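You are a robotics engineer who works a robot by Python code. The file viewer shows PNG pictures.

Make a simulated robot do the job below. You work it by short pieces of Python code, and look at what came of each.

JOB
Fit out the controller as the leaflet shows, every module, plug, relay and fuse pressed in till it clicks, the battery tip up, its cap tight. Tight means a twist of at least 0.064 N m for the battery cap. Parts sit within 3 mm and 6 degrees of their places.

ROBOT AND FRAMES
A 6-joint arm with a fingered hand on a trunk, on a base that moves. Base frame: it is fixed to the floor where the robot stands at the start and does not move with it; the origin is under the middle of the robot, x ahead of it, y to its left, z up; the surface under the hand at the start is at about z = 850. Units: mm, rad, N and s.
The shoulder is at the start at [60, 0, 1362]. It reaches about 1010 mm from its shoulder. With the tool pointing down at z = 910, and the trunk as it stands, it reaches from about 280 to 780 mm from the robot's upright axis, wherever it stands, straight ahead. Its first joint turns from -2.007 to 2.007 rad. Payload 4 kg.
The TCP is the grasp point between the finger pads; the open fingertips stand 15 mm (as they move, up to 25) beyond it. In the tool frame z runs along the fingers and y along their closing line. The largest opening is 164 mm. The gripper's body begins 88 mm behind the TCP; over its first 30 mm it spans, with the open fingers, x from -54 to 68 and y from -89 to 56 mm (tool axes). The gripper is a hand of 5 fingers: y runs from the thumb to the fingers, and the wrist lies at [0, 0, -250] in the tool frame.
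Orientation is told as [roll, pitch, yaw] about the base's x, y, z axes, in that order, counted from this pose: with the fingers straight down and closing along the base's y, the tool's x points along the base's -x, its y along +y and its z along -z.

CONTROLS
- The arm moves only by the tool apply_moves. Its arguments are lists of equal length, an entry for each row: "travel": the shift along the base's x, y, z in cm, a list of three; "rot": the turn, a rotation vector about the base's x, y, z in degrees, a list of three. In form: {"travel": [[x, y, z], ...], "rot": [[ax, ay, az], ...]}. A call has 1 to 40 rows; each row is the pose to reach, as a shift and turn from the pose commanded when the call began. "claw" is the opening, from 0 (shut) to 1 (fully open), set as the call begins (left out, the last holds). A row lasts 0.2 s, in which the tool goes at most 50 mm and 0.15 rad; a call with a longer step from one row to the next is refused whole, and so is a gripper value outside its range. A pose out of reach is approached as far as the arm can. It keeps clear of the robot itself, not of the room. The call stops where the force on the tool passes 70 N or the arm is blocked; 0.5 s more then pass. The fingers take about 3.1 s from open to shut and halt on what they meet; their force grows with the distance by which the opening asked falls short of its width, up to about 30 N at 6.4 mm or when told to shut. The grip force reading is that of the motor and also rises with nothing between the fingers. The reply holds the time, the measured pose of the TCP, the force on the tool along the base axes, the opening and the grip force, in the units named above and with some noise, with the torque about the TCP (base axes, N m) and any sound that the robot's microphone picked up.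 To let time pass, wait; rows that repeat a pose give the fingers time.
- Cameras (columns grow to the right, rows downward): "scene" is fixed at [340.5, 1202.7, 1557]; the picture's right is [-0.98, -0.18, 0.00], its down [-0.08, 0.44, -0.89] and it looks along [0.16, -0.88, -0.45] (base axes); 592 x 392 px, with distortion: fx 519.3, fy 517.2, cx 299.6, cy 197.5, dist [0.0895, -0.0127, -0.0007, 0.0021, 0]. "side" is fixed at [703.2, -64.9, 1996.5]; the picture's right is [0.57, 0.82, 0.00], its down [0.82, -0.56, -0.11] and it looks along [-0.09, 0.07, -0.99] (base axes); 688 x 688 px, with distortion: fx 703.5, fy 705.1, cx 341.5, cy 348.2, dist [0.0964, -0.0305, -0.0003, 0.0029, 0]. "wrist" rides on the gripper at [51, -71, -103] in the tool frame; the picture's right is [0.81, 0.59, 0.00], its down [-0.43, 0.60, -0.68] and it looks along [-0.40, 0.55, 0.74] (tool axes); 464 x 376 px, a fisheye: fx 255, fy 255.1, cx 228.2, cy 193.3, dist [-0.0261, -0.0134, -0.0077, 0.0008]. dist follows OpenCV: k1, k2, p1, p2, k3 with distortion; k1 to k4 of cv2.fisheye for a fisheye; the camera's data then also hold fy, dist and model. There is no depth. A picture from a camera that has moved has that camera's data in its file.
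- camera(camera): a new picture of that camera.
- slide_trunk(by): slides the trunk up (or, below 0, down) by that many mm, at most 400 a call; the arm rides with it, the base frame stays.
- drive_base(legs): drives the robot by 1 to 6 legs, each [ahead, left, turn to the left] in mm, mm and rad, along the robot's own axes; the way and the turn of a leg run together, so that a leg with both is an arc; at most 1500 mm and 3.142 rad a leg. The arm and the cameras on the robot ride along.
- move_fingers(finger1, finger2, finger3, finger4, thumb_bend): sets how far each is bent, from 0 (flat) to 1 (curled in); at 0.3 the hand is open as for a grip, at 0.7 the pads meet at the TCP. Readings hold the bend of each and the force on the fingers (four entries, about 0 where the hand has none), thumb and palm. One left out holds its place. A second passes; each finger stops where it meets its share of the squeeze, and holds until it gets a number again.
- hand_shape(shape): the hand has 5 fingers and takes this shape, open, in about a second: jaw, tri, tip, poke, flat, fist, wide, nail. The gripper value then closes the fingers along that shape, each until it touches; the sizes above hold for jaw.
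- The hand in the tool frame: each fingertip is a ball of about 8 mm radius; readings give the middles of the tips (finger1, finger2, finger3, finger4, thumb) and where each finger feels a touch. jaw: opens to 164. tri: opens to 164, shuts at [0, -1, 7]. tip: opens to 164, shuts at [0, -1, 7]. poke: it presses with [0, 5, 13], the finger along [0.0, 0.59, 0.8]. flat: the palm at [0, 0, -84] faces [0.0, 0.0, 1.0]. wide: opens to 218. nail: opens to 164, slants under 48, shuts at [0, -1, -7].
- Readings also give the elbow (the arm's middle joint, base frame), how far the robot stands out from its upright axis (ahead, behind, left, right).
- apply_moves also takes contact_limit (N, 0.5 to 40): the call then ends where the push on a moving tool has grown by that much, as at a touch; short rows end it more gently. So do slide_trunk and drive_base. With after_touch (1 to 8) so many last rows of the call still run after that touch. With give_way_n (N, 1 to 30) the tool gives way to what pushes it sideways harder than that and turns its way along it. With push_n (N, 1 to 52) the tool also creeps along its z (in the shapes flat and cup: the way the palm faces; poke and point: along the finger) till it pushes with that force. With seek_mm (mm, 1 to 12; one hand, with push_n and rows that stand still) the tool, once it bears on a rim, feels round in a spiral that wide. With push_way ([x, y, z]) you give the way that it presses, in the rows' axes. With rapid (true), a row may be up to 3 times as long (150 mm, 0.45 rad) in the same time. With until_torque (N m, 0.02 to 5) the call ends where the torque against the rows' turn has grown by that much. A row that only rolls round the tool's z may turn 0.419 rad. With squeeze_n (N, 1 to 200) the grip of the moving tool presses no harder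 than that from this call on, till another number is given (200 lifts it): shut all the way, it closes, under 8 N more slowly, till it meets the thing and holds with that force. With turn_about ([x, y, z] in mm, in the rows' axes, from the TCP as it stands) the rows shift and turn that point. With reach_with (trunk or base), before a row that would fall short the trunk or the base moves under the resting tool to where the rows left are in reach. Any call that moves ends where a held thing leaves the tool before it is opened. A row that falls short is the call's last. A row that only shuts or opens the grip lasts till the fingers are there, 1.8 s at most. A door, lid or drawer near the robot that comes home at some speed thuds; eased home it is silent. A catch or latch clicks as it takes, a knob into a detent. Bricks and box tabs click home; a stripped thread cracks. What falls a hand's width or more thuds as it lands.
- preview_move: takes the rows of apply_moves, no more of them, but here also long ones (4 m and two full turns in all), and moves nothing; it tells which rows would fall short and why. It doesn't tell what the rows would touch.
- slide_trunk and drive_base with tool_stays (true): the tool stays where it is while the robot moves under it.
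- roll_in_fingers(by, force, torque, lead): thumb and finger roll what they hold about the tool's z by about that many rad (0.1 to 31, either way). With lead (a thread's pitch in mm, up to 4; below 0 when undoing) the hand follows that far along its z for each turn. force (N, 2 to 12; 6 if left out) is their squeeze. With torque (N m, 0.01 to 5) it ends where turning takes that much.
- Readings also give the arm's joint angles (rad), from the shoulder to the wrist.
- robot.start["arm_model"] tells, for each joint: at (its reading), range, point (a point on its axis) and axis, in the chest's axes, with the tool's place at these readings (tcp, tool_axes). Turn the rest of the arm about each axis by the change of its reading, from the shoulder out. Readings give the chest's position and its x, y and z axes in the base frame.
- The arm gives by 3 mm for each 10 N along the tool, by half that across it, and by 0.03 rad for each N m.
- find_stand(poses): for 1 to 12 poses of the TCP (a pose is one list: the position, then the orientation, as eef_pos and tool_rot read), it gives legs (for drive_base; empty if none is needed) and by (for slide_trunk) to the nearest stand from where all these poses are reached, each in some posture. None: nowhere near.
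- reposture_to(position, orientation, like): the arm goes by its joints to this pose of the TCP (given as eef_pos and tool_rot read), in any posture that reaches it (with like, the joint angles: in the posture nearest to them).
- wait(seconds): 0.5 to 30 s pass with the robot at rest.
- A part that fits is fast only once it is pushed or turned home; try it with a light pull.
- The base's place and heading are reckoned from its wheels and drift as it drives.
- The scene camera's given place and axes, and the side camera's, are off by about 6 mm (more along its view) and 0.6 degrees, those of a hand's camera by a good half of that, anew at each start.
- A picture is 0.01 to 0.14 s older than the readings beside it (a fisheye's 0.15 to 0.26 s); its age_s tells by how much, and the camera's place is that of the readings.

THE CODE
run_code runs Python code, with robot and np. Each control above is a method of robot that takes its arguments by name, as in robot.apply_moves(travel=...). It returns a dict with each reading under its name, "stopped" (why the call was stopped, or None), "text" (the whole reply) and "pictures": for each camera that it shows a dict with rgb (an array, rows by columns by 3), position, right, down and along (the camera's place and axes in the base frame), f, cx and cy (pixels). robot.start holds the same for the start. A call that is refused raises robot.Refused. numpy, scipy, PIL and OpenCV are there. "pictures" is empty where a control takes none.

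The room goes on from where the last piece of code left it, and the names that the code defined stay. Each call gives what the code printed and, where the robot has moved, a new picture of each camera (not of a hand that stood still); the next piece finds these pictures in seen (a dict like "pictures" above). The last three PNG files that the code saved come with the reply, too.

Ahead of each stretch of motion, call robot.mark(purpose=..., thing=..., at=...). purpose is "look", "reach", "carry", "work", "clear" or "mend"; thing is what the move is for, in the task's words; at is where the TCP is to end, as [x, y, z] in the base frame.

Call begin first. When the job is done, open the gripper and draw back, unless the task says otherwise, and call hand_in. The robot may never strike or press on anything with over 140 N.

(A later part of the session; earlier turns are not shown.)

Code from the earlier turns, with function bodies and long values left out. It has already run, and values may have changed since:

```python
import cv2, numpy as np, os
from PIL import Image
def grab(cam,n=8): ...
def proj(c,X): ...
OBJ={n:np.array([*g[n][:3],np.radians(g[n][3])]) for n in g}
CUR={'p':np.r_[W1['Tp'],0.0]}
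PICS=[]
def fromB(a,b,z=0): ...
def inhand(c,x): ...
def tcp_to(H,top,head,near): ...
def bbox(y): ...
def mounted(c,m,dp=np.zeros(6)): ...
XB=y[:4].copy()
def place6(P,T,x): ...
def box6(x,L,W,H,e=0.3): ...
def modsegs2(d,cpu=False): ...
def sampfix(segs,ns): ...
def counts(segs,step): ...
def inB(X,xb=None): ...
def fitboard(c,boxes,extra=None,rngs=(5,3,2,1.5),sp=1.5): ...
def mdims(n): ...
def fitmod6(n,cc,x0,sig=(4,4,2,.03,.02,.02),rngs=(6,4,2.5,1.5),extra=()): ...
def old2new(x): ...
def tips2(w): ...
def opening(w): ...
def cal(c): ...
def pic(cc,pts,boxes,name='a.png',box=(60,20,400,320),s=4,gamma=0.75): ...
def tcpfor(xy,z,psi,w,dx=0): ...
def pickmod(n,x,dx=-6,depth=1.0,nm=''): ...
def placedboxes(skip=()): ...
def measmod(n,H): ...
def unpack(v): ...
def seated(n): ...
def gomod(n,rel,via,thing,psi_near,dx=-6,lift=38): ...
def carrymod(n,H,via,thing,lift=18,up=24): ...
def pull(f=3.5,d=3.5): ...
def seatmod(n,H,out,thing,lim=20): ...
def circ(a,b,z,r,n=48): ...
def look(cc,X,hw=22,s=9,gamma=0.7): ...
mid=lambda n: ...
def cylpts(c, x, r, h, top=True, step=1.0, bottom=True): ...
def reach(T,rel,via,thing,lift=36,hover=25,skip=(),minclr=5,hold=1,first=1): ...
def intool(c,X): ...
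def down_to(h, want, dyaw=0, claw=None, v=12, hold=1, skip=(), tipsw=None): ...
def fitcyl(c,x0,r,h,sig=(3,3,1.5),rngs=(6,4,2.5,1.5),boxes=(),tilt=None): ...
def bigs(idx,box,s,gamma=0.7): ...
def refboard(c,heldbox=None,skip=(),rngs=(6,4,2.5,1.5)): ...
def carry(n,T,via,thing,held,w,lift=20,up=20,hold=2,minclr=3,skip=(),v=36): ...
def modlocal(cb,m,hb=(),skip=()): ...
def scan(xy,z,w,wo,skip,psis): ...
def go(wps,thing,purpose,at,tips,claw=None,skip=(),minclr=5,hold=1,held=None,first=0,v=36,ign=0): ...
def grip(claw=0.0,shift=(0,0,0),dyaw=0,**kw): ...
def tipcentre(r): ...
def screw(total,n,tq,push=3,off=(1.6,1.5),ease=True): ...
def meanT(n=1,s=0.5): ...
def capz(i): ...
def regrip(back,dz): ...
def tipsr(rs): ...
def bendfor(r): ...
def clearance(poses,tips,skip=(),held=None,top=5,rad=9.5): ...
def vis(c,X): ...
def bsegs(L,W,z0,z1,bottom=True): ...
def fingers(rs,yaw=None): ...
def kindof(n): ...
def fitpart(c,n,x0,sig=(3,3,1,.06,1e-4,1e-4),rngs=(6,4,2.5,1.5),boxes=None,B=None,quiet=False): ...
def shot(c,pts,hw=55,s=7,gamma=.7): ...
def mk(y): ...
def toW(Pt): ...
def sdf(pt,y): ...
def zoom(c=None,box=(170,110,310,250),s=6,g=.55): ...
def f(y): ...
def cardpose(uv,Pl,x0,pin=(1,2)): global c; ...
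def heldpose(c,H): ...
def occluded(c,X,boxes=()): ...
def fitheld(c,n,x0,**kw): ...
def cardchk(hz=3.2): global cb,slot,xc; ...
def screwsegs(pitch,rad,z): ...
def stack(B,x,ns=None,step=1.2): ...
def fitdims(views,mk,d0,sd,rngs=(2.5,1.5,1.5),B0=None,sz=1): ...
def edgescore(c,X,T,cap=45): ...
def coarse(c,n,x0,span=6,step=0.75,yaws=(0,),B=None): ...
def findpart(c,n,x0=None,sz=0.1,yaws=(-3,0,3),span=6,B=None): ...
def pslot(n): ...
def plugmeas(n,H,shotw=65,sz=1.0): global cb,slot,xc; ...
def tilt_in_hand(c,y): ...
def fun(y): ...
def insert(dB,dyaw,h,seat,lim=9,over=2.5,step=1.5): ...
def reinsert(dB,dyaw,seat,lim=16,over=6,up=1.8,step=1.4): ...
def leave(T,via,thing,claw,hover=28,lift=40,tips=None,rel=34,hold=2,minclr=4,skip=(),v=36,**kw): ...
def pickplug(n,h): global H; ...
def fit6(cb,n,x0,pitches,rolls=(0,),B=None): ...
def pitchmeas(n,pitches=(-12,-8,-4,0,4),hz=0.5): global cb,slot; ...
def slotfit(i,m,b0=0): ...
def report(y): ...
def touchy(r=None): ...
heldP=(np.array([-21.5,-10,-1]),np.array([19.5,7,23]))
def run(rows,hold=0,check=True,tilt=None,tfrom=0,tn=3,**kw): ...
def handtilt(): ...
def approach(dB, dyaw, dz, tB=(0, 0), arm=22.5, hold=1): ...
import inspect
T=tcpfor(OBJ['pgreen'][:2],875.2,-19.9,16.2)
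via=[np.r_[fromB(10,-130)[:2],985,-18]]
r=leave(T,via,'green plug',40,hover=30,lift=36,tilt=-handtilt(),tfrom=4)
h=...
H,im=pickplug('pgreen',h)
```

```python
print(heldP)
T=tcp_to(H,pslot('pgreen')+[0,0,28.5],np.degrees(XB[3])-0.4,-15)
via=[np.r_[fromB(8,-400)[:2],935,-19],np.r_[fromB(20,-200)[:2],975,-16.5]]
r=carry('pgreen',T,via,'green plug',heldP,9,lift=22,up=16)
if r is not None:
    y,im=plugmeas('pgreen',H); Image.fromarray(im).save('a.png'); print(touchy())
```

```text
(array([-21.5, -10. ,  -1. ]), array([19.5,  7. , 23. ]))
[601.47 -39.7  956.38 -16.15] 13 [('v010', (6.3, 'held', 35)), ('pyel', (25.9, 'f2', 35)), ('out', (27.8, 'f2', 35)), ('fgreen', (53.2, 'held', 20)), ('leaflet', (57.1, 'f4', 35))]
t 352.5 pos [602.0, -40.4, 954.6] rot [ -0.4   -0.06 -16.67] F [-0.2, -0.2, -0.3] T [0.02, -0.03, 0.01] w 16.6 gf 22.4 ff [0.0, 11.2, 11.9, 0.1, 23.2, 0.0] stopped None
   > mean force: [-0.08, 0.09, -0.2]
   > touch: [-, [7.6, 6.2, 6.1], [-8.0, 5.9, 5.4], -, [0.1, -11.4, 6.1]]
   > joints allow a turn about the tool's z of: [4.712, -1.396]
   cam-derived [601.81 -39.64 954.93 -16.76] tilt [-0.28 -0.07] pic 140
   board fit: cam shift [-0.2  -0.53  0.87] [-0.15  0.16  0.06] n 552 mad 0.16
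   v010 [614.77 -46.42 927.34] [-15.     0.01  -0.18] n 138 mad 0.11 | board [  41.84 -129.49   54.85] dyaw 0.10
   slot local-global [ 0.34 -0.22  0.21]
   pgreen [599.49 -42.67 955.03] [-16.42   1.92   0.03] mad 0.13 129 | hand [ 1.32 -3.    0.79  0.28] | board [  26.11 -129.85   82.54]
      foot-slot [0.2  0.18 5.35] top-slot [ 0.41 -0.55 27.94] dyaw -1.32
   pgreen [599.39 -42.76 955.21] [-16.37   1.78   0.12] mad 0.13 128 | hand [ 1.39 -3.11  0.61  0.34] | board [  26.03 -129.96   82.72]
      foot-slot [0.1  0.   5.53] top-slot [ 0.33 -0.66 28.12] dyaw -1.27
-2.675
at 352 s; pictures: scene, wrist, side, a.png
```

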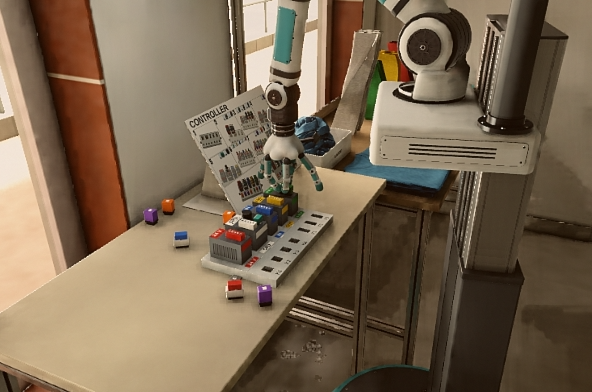

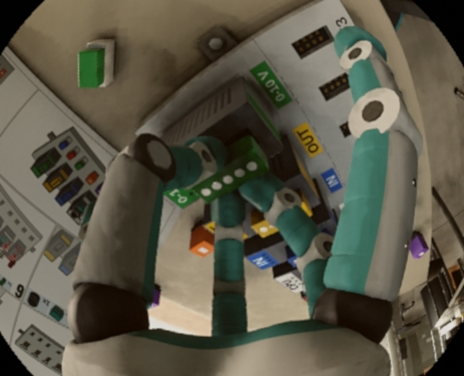

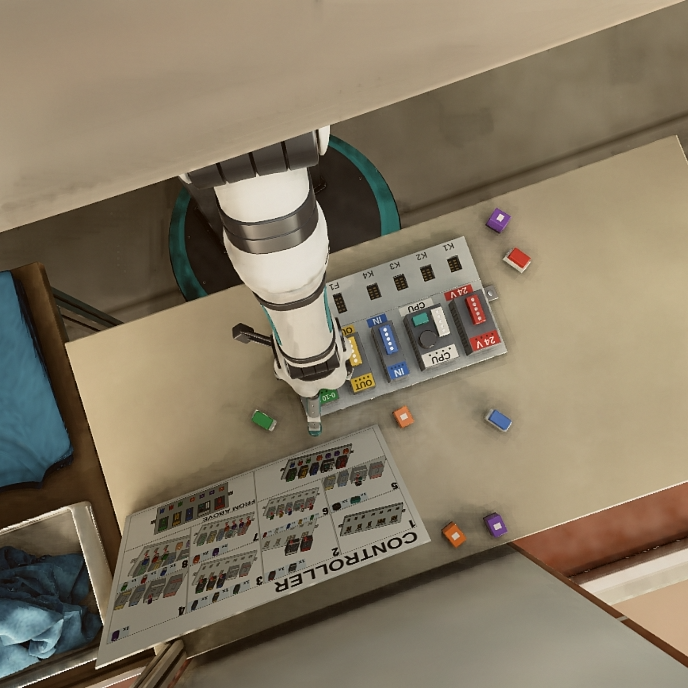

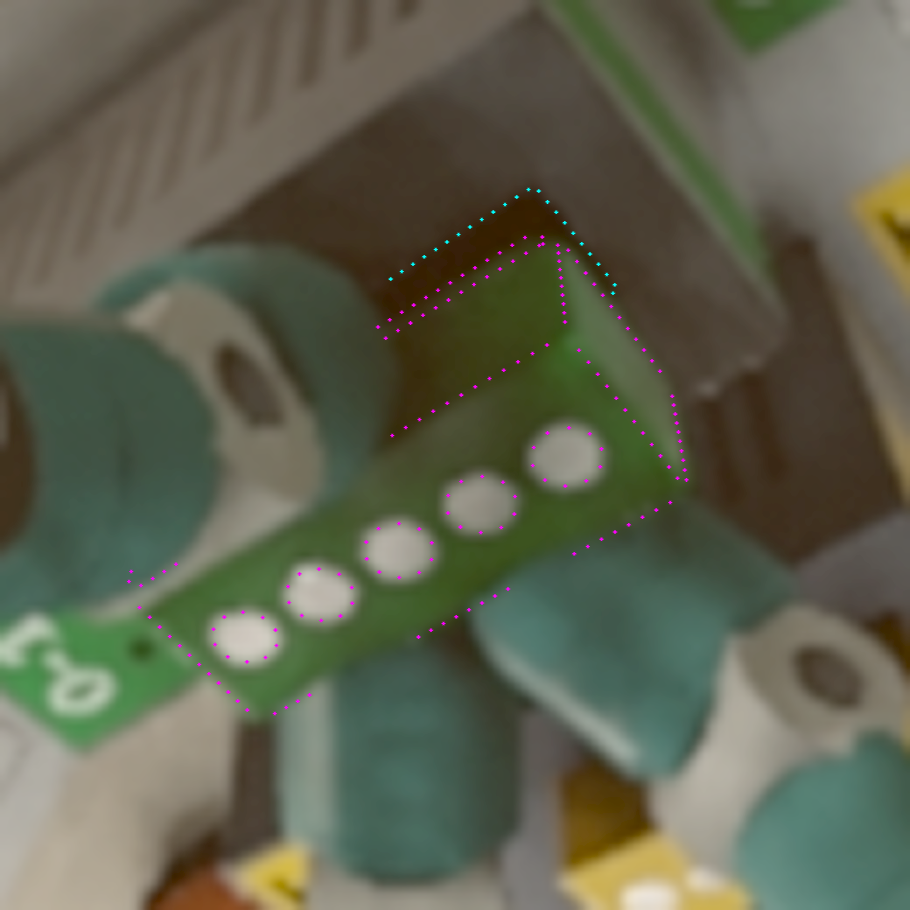

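```python
robot.mark(purpose='work',thing='green plug',at=[601.,-40.,943.])
r=approach((-0.9,-0.6),0.9,3.2,tB=(-1.3,-0.3))
y,im=plugmeas('pgreen',H); Image.fromarray(im).save('a.png')
```

```text
t 353.3 pos [601.6, -38.8, 953.0] rot [ -1.32  -0.46 -15.53] F [-0.2, 0.3, 0.2] T [0.01, -0.01, 0.0] w 16.6 gf 22.6 ff [0.0, 11.1, 12.5, 0.0, 23.8, 0.0] stopped None
   > touch: [-, [8.2, 6.9, 5.7], [-7.5, 5.6, 6.2], -, [-0.6, -11.1, 6.2]]
   > joints allow a turn about the tool's z of: [4.538, -1.571]
   cam-derived [600.37 -39.07 954.65 -15.48] tilt [-1.36 -0.1 ] pic 141
   board fit: cam shift [ 0.6  -1.01 -0.49] [0.07 0.12 0.02] n 600 mad 0.16
   v010 [614.77 -46.13 927.28] [-14.88  -0.02  -0.13] n 141 mad 0.09 | board [  41.76 -129.2    54.79] dyaw 0.22
   slot local-global [0.26 0.04 0.16]
   pgreen [598.76 -42.82 953.44] [-15.41   1.74  -0.68] mad 0.18 129 | hand [ 1.41 -3.21  0.79  0.05] | board [  25.44 -130.18   80.95]
      foot-slot [-0.18 -0.15  3.76] top-slot [-0.26 -0.88 26.35] dyaw -0.31
   pgreen [598.62 -42.93 953.67] [-15.36   1.66  -0.63] mad 0.18 128 | hand [ 1.51 -3.37  0.56  0.1 ] | board [  25.34 -130.33   81.18]
      foot-slot [-0.29 -0.33  4.  ] top-slot [-0.36 -1.03 26.58] dyaw -0.26
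at 353 s; pictures: scene, wrist, side, a.png
```

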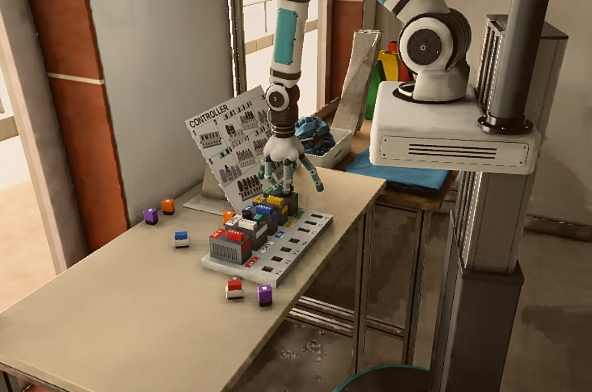

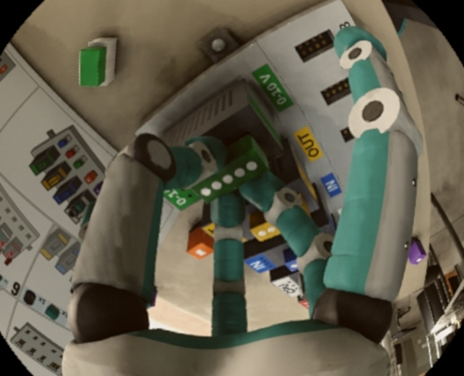

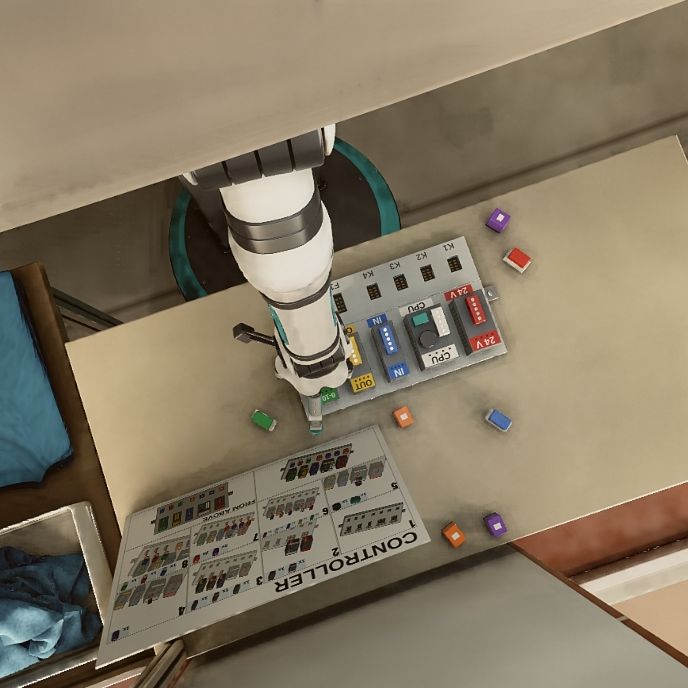

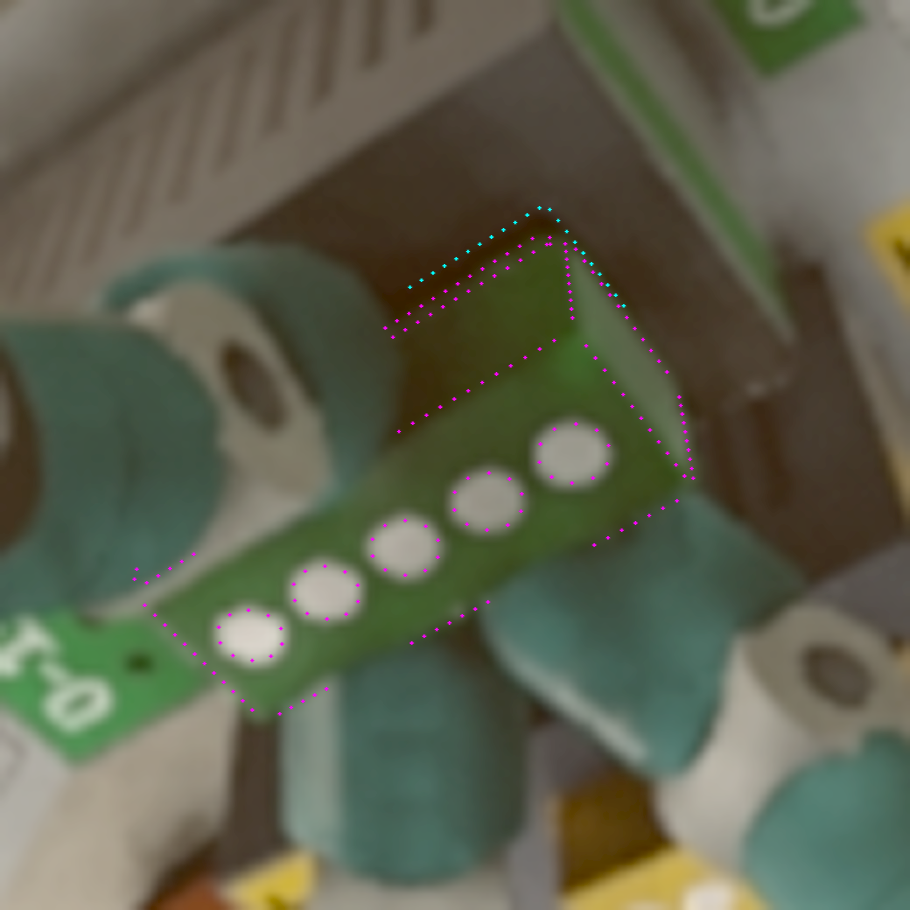

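```python
r=insert((-0.45,-0.2),0,3.8,6.6,lim=4.5)
y,im=plugmeas('pgreen',H); Image.fromarray(im).save('a.png')
```

```text
t 355.0 pos [601.1, -38.6, 948.7] rot [ -1.32  -0.46 -15.64] F [0.7, -0.5, -0.3] T [0.0, -0.01, 0.05] w 17.2 gf 22.3 ff [0.1, 12.3, 12.4, 0.0, 24.4, 0.1] stopped stopped in row 6: the force on the tool changed by as much as was asked; the commanded pose now lies on the row's line, as far along as the tool got
   > touch: [-, [7.9, 6.5, 5.1], [-7.9, 5.7, 5.9], -, [0.6, -11.1, 6.2]]
   > joints allow a turn about the tool's z of: [4.538, -1.571]
   > stopped in row 6: the force on the tool changed by as much as was asked; the commanded pose now lies on the row's line, as far along as the tool got
   cam-derived [601.62 -38.96 949.37 -15.64] tilt [-1.31  0.02] pic 142
   sunk 5.3 of 10.4 no sound
   board fit: cam shift [-0.94 -0.45 -0.03] [-0.12  0.06 -0.01] n 544 mad 0.17
   v010 [614.65 -46.33 927.27] [-14.92   0.06  -0.1 ] n 130 mad 0.08 | board [  41.7  -129.43   54.78] dyaw 0.18
   slot local-global [ 0.2  -0.18  0.16]
   pgreen [598.58 -42.26 948.62] [-15.67   1.87  -0.08] mad 0.18 126 | hand [ 1.25 -3.29  0.8  -0.02] | board [  25.12 -129.69   76.13]
      foot-slot [-0.74  0.33 -1.06] top-slot [-0.58 -0.39 21.53] dyaw -0.57
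   pgreen [598.28 -42.53 949.13] [-15.69   1.24   0.06] mad 0.19 125 | hand [ 1.47 -3.64  0.29 -0.04] | board [  24.9  -130.03   76.64]
      foot-slot [-0.95 -0.26 -0.55] top-slot [-0.8  -0.73 22.04] dyaw -0.59
at 355 s; pictures: scene, wrist, side, a.png
```

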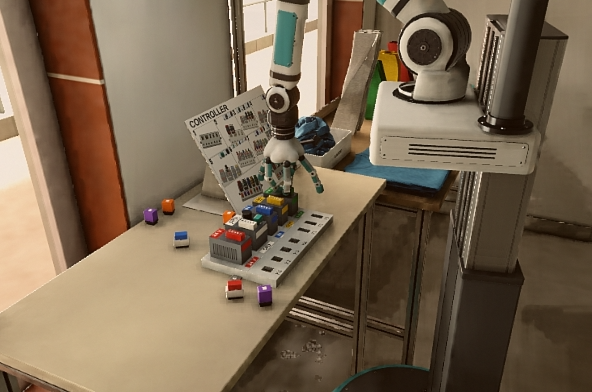

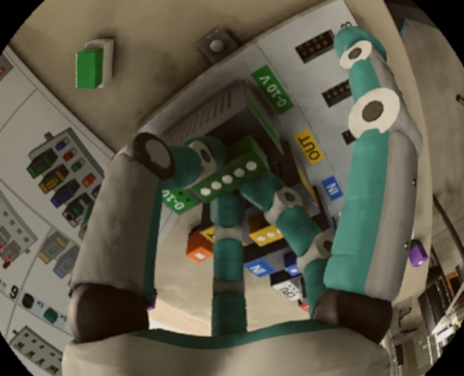

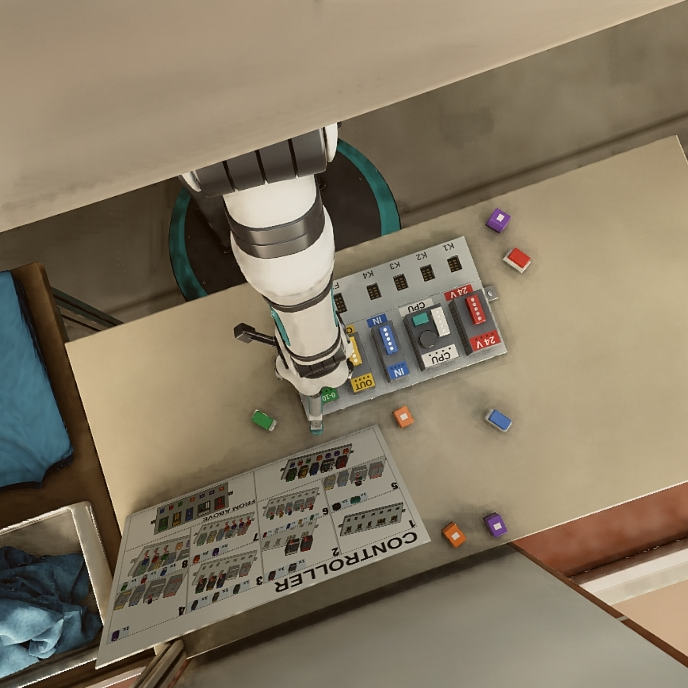

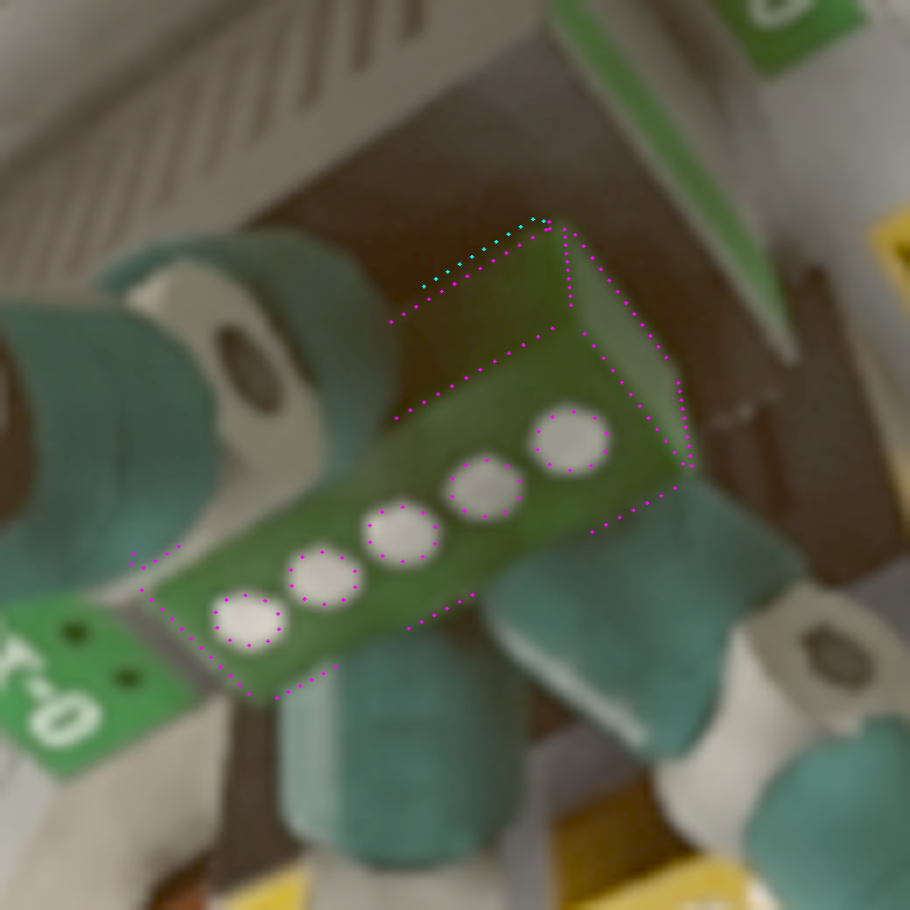

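```python
r=insert((0,-0.1),0,0,5.6,lim=9,over=2.5,step=1.2)
y,im=plugmeas('pgreen',H); Image.fromarray(im).save('a.png')
```

```text
t 357.2 pos [602.2, -39.2, 948.0] rot [ -1.43  -0.23 -15.58] F [-0.4, 0.1, 0.7] T [-0.01, -0.01, 0.01] w 16.9 gf 22.2 ff [0.0, 11.9, 12.7, 0.0, 24.9, 0.0] stopped stopped in row 8: the force on the tool changed by as much as was asked; the commanded pose now lies on the row's line, as far along as the tool got
   > touch: [-, [9.6, 4.9, 6.0], [-8.1, 5.9, 6.5], -, [0.3, -10.6, 6.2]]
   > joints allow a turn about the tool's z of: [4.538, -1.571]
   > stopped in row 8: the force on the tool changed by as much as was asked; the commanded pose now lies on the row's line, as far along as the tool got
   cam-derived [599.79 -38.77 946.9  -15.61] tilt [-1.39  0.02] pic 143
   sunk 2.5 of 5.6 no sound
   board fit: cam shift [ 1.31 -0.51  0.66] [-0.07  0.14  0.02] n 565 mad 0.17
   v010 [614.77 -46.31 927.28] [-14.91   0.03  -0.11] n 138 mad 0.08 | board [  41.8  -129.39   54.79] dyaw 0.18
   slot local-global [ 0.3  -0.14  0.16]
   pgreen [598.96 -42.15 946.84] [-15.31   3.35   0.28] mad 0.15 113 | hand [ 1.28 -3.31  0.8   0.28] | board [  25.46 -129.48   74.35]
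      foot-slot [-0.69  1.06 -2.81] top-slot [-0.24 -0.18 19.75] dyaw -0.21
   pgreen [598.77 -42.32 947.18] [-15.27   2.82   0.48] mad 0.14 113 | hand [ 1.42 -3.54  0.47  0.32] | board [  25.32 -129.7    74.69]
      foot-slot [-0.85  0.62 -2.48] top-slot [-0.38 -0.4  20.09] dyaw -0.17
at 357 s; pictures: scene, wrist, side, a.png
```

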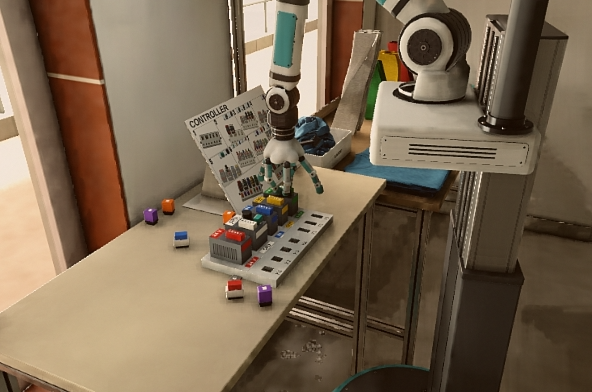

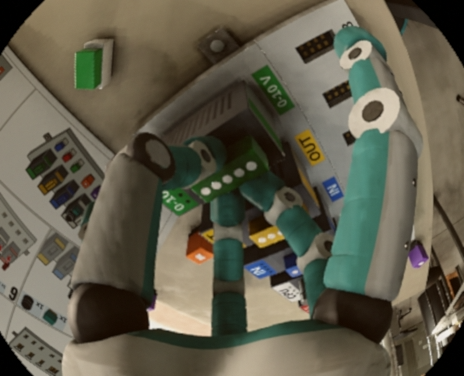

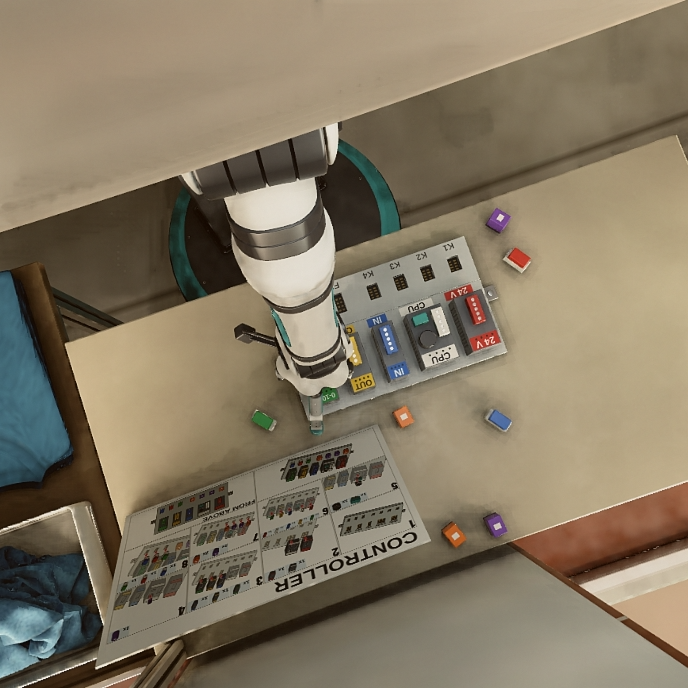

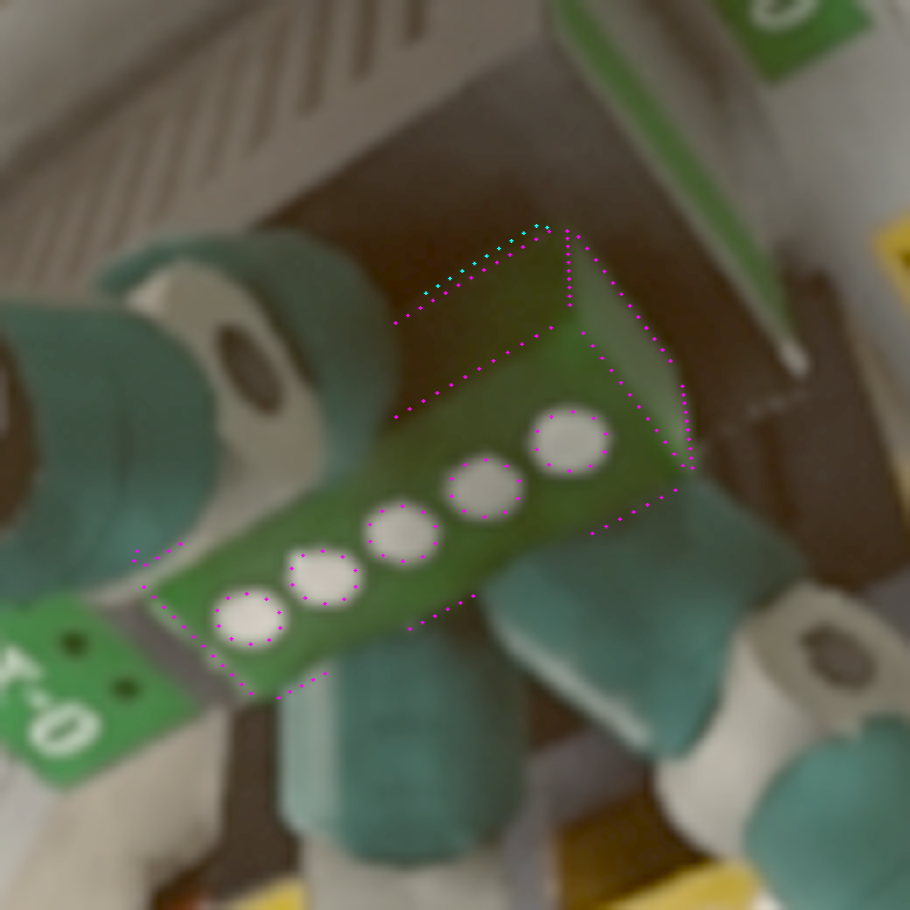

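```python
r=insert((0,0),0,0,3.8,lim=22,over=9,step=1.4)
y,im=plugmeas('pgreen',H); Image.fromarray(im).save('a.png')
```

```text
t 360.2 pos [601.8, -39.8, 942.8] rot [ -1.43  -0.69 -15.58] F [-0.4, -1.9, 5.1] T [-0.03, 0.02, -0.04] w 16.8 gf 21.7 ff [0.1, 10.8, 11.5, 0.0, 21.9, 0.1] stopped stopped in row 12: the force on the tool changed by as much as was asked; the commanded pose now lies on the row's line, as far along as the tool got
   > touch: [-, [7.6, 6.0, 5.7], [-6.5, 5.7, 5.7], -, [-0.2, -11.0, 6.3]]
   > joints allow a turn about the tool's z of: [4.538, -1.571]
   > heard: snap
   > stopped in row 12: the force on the tool changed by as much as was asked; the commanded pose now lies on the row's line, as far along as the tool got
   cam-derived [600.5  -39.51 942.78 -15.7 ] tilt [-1.57 -0.27] pic 144
   sunk 4.1 of 3.8 SNAP
   board fit: cam shift [ 0.66 -0.32  0.19] [-0.08  0.06  0.05] n 532 mad 0.17
   v010 [614.63 -46.36 927.33] [-15.04   0.02  -0.14] n 144 mad 0.07 | board [  41.69 -129.46   54.84] dyaw 0.06
   slot local-global [ 0.19 -0.18  0.21]
   pgreen [599.31 -42.11 942.25] [-15.41   1.57  -0.48] mad 0.18 104 | hand [ 1.18 -2.67  0.78  0.24] | board [  25.79 -129.35   69.76]
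      foot-slot [ 0.11  0.59 -7.43] top-slot [ 0.09 -0.05 15.16] dyaw -0.31
   pgreen [598.78 -42.55 943.11] [-15.12   0.75   0.28] mad 0.17 105 | hand [ 1.57 -3.27 -0.07  0.53] | board [  25.39 -129.92   70.63]
      foot-slot [-0.5  -0.36 -6.57] top-slot [-0.31 -0.62 16.03] dyaw -0.02
at 360 s; pictures: scene, wrist, side, a.png
```

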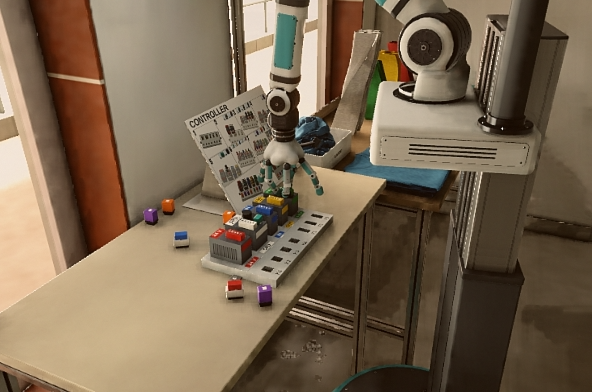

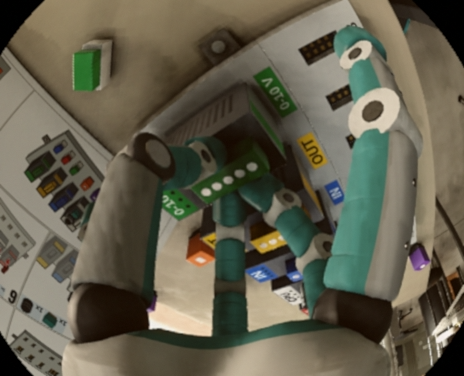

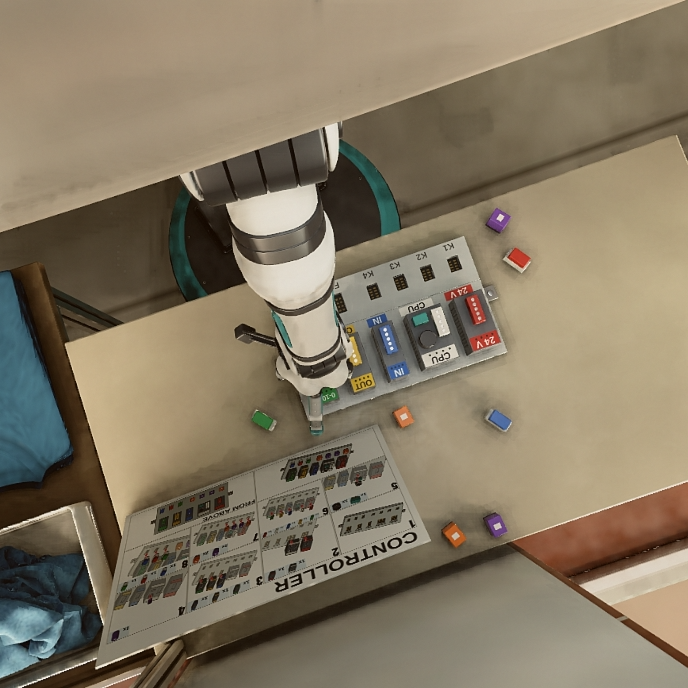

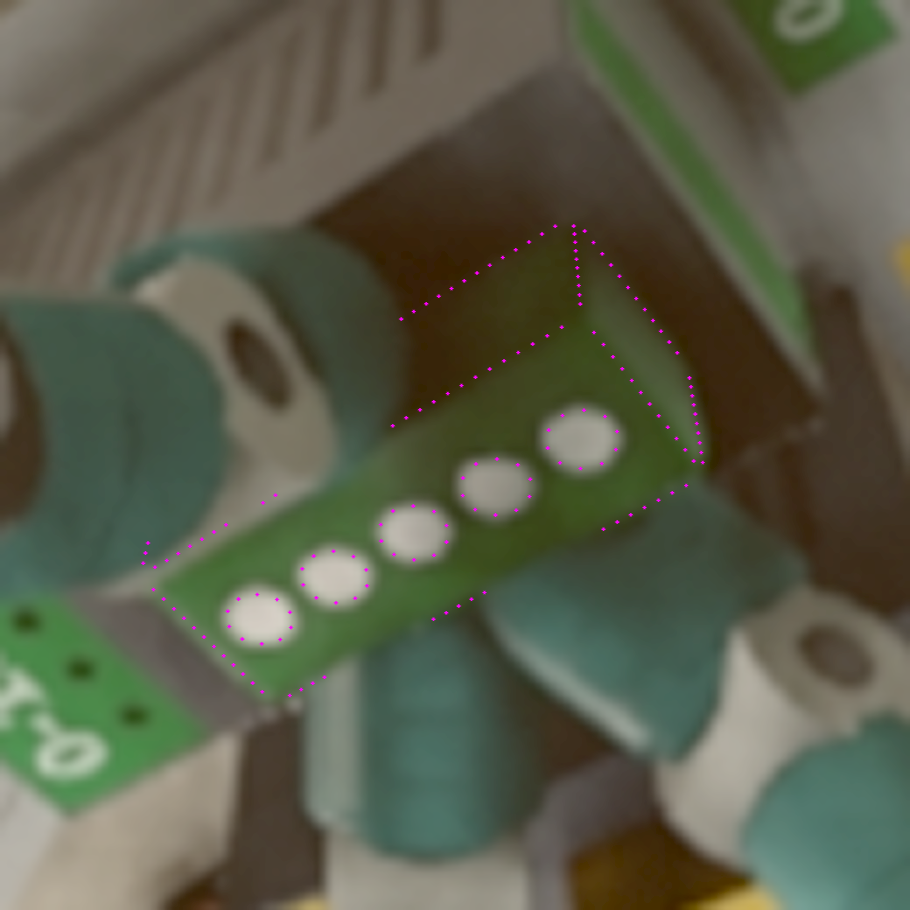

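```python
pull(3.5,3.5)
OBJ['pgreen']=np.r_[pslot('pgreen')+[0,0,16],XB[3]]
# which stored wrist pictures see the relays well?
for n in ['or1','or2','pur1','pur2','fred','fgreen','fblue']:
    out=[]
    for i,c in enumerate(PICS):
        if i<60: continue
        try:
            cc=cal(c); d=np.linalg.norm(OBJ[n][:3]-np.array(cc['position'] if 'position' in cc else cc['p']))
            u=proj(cc,OBJ[n][None,:3]-[0,0,20])[0]
            if 30<u[0]<434 and 30<u[1]<346 and not occluded(cc,OBJ[n][None,:3]-[0,0,10],placedboxes([n]))[0]: out.append((round(d),i,u.round().tolist()))
        except Exception as e: print(i,e); break
    print(n,sorted(out)[:8])
```

```text
t 361.5 pos [601.9, -38.6, 942.0] rot [ -1.43  -0.63 -15.58] F [0.3, 0.1, -2.3] T [0.0, 0.02, -0.02] w 16.6 gf 21.6 ff [0.0, 10.4, 10.9, 0.0, 20.5, 0.0] stopped stopped in row 4: the force on the tool changed by as much as was asked; the commanded pose now lies on the row's line, as far along as the tool got
   > touch: [-, [7.0, 6.0, 6.2], [-7.3, 6.7, 5.7], -, [0.1, -11.1, 6.3]]
   > joints allow a turn about the tool's z of: [4.538, -1.571]
   > stopped in row 4: the force on the tool changed by as much as was asked; the commanded pose now lies on the row's line, as far along as the tool got
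   cam-derived [600.32 -39.42 943.27 -15.67] tilt [-1.54 -0.24] pic 145
   rose 0.49 HOLDS
or1 [(237, 84, [70.0, 151.0]), (237, 85, [72.0, 149.0]), (238, 81, [71.0, 148.0]), (239, 82, [70.0, 151.0]), (239, 83, [71.0, 150.0]), (242, 80, [73.0, 146.0]), (247, 79, [77.0, 141.0]), (260, 131, [169.0, 212.0])]
or2 [(393, 117, [54.0, 272.0]), (393, 119, [55.0, 275.0]), (395, 118, [56.0, 273.0]), (397, 122, [69.0, 236.0]), (403, 85, [31.0, 228.0]), (403, 114, [62.0, 248.0]), (404, 81, [31.0, 228.0]), (404, 84, [30.0, 229.0])]
pur1 [(134, 128, [90.0, 161.0]), (135, 127, [87.0, 156.0]), (300, 81, [405.0, 189.0]), (300, 82, [404.0, 191.0]), (300, 83, [405.0, 190.0]), (300, 84, [405.0, 191.0]), (301, 85, [406.0, 190.0]), (301, 86, [404.0, 190.0])]
pur2 [(109, 110, [78.0, 32.0]), (110, 111, [79.0, 31.0]), (286, 63, [45.0, 156.0]), (293, 61, [50.0, 149.0]), (293, 62, [50.0, 149.0]), (417, 84, [61.0, 254.0]), (418, 82, [61.0, 254.0])]
fred [(306, 106, [144.0, 217.0]), (318, 63, [414.0, 174.0]), (325, 62, [409.0, 168.0]), (385, 109, [431.0, 250.0]), (463, 91, [302.0, 290.0])]
fgreen [(190, 144, [93.0, 66.0]), (191, 145, [93.0, 66.0]), (194, 143, [93.0, 66.0]), (195, 142, [96.0, 63.0]), (199, 140, [96.0, 64.0]), (200, 141, [99.0, 62.0]), (247, 89, [55.0, 246.0]), (247, 90, [55.0, 246.0])]
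fblue [(142, 110, [348.0, 173.0]), (148, 72, [157.0, 207.0]), (148, 73, [159.0, 206.0]), (148, 74, [159.0, 206.0]), (149, 75, [166.0, 211.0]), (149, 76, [166.0, 211.0]), (149, 77, [166.0, 211.0]), (149, 78, [166.0, 210.0])]
at 361 s; pictures: scene, wrist, side
```

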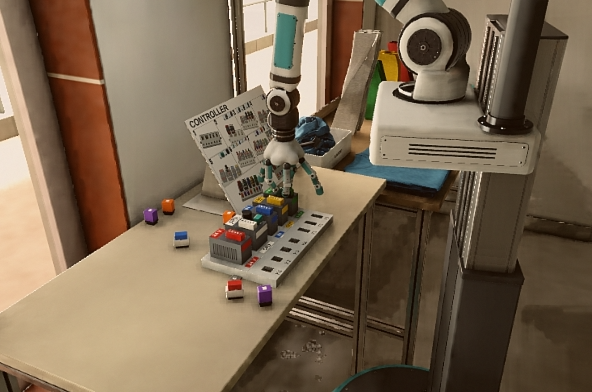

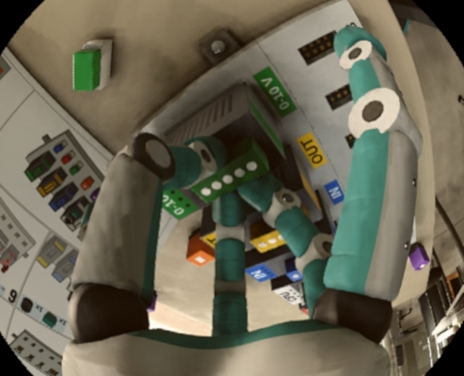

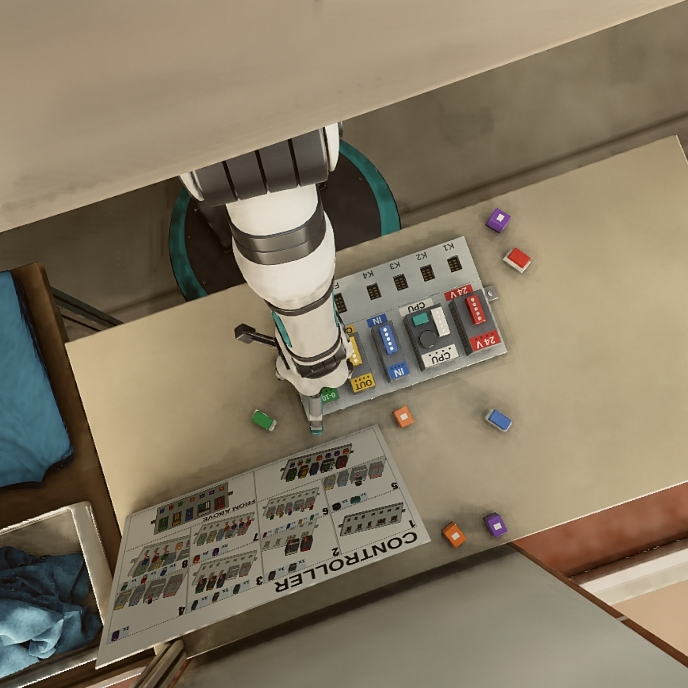

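```python
ims=[]
for i,n in [(128,'pur1'),(126,'pur1'),(109,'pur2'),(110,'pur2'),(84,'or1'),(145,'or1')]:
    cc=cal(PICS[i]); d=np.linalg.norm(OBJ[n][:3]-cc['position']); hw=int(np.clip(255*40/d,25,70))
    im=look(cc,OBJ[n][None,:3]-[0,0,22],hw=hw,s=8,gamma=.6); ims.append(cv2.resize(im,(480,480),interpolation=cv2.INTER_AREA))
Image.fromarray(np.vstack([np.hstack(ims[:3]),np.hstack(ims[3:])])).save('a.png')
sc=grab('scene',10)
Image.fromarray(np.hstack([cv2.resize(sc['rgb'][265:320,215:290],None,fx=10,fy=10,interpolation=cv2.INTER_CUBIC),cv2.resize(sc['rgb'][190:245,135:210],None,fx=10,fy=10,interpolation=cv2.INTER_CUBIC)])).save('b.png')
```

```text
at 361 s; pictures: a.png, b.png
```

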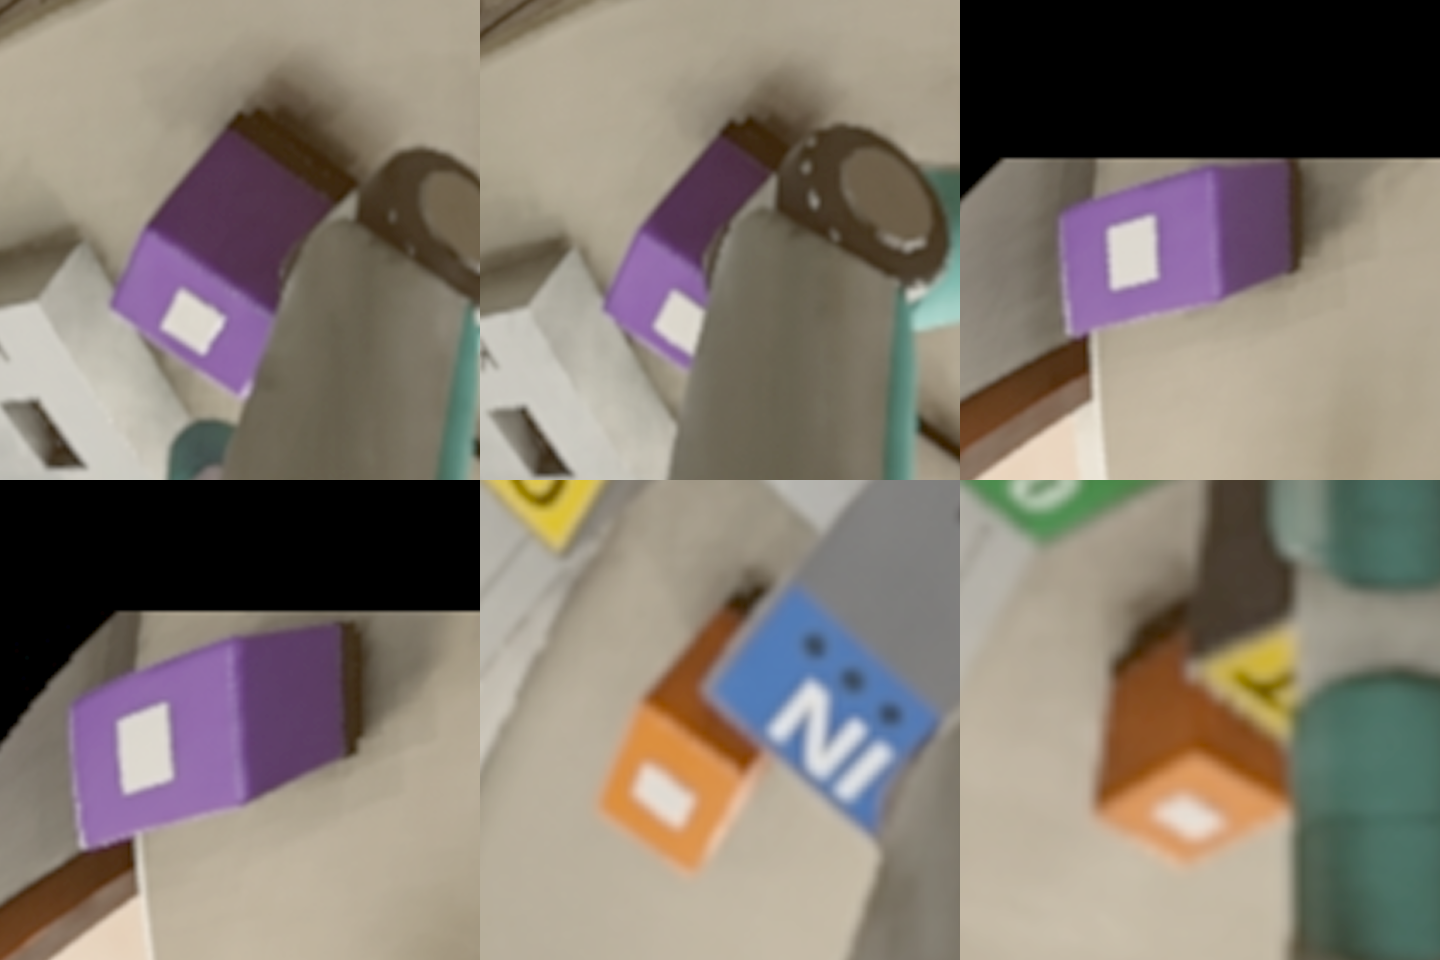

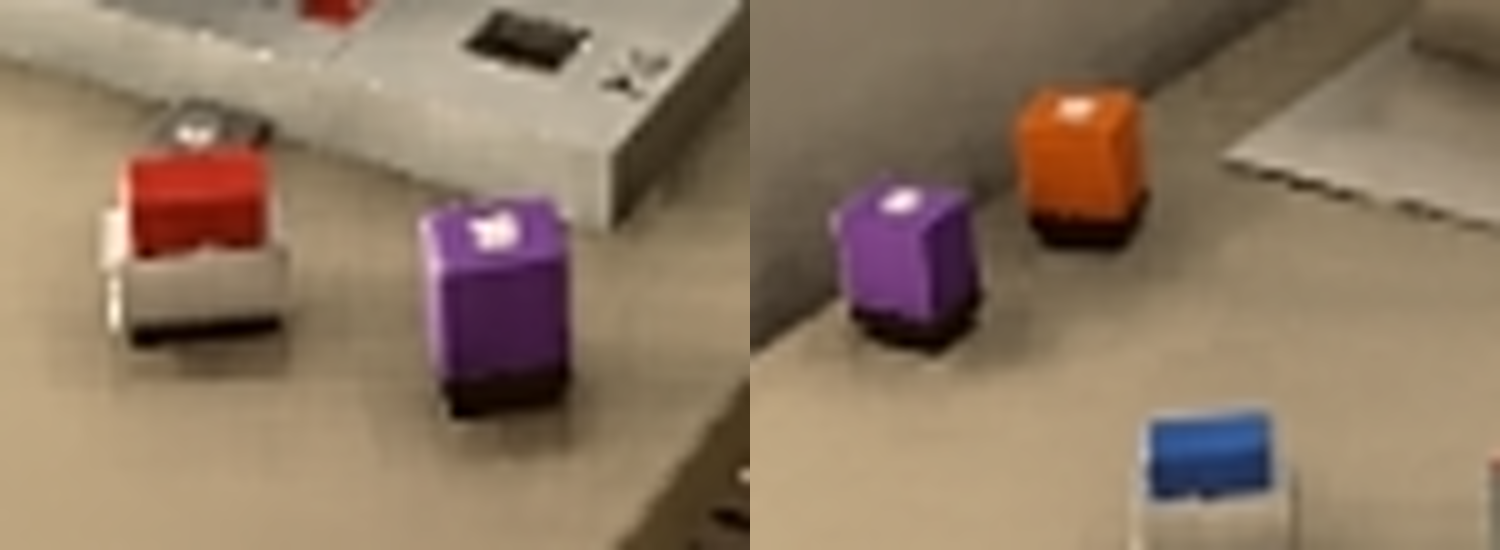

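```python
def mkrel(d): return [(d[0],d[1],0,-d[2],('sq',d[6],d[7])),(d[0]+d[8],d[1]+d[8],-d[2],-d[3]),(d[4],d[5],-d[3],-44)]
d0=[28,22,30,36,22.3,17.3,8.5,11,0]
views=[(cal(PICS[128]),'pur1'),(cal(PICS[127]),'pur1'),(cal(PICS[109]),'pur2'),(cal(PICS[110]),'pur2')]
B0=mkrel(d0); xs=[]
for c,n in views:
    xs.append(findpart(c,n,span=8,B=B0,yaws=(-4,0,4)))
def ov(c,x,B,hw=45,s=5):
    X,T,bx,_=stack(B,x); return shot(c,[X[~occluded(c,X,bx)]],hw=hw,s=s)
Image.fromarray(np.vstack([np.hstack([ov(views[k][0],xs[k],B0,hw=50,s=7) for k in ks]) for ks in ((0,1),(2,3))])).save('a.png')
```

```text
pur1 [566.31 338.54 894.04] [22.53  0.    0.  ] mad 0.15 107 | hand [-49.25 -57.97 -19.11  97.83] | board [-105.23  229.56   21.55]
   pur1 [568.84 339.31 894.06] [23.04  0.    0.  ] mad 0.11 74 | hand [-49.71 -58.24 -17.73  98.26] | board [-102.98  230.96   21.57]
   pur2 [953.28  50.55 893.92] [-8.28  0.   -0.  ] mad 0.45 169 | hand [  -2.96 -113.41   10.26  -37.29] | board [343.4   52.31  21.43]
   pur2 [953.68  50.65 893.97] [-8.31  0.   -0.  ] mad 0.28 138 | hand [  -2.65 -111.99  -16.36  -37.8 ] | board [343.76  52.51  21.48]
at 361 s; pictures: a.png
```

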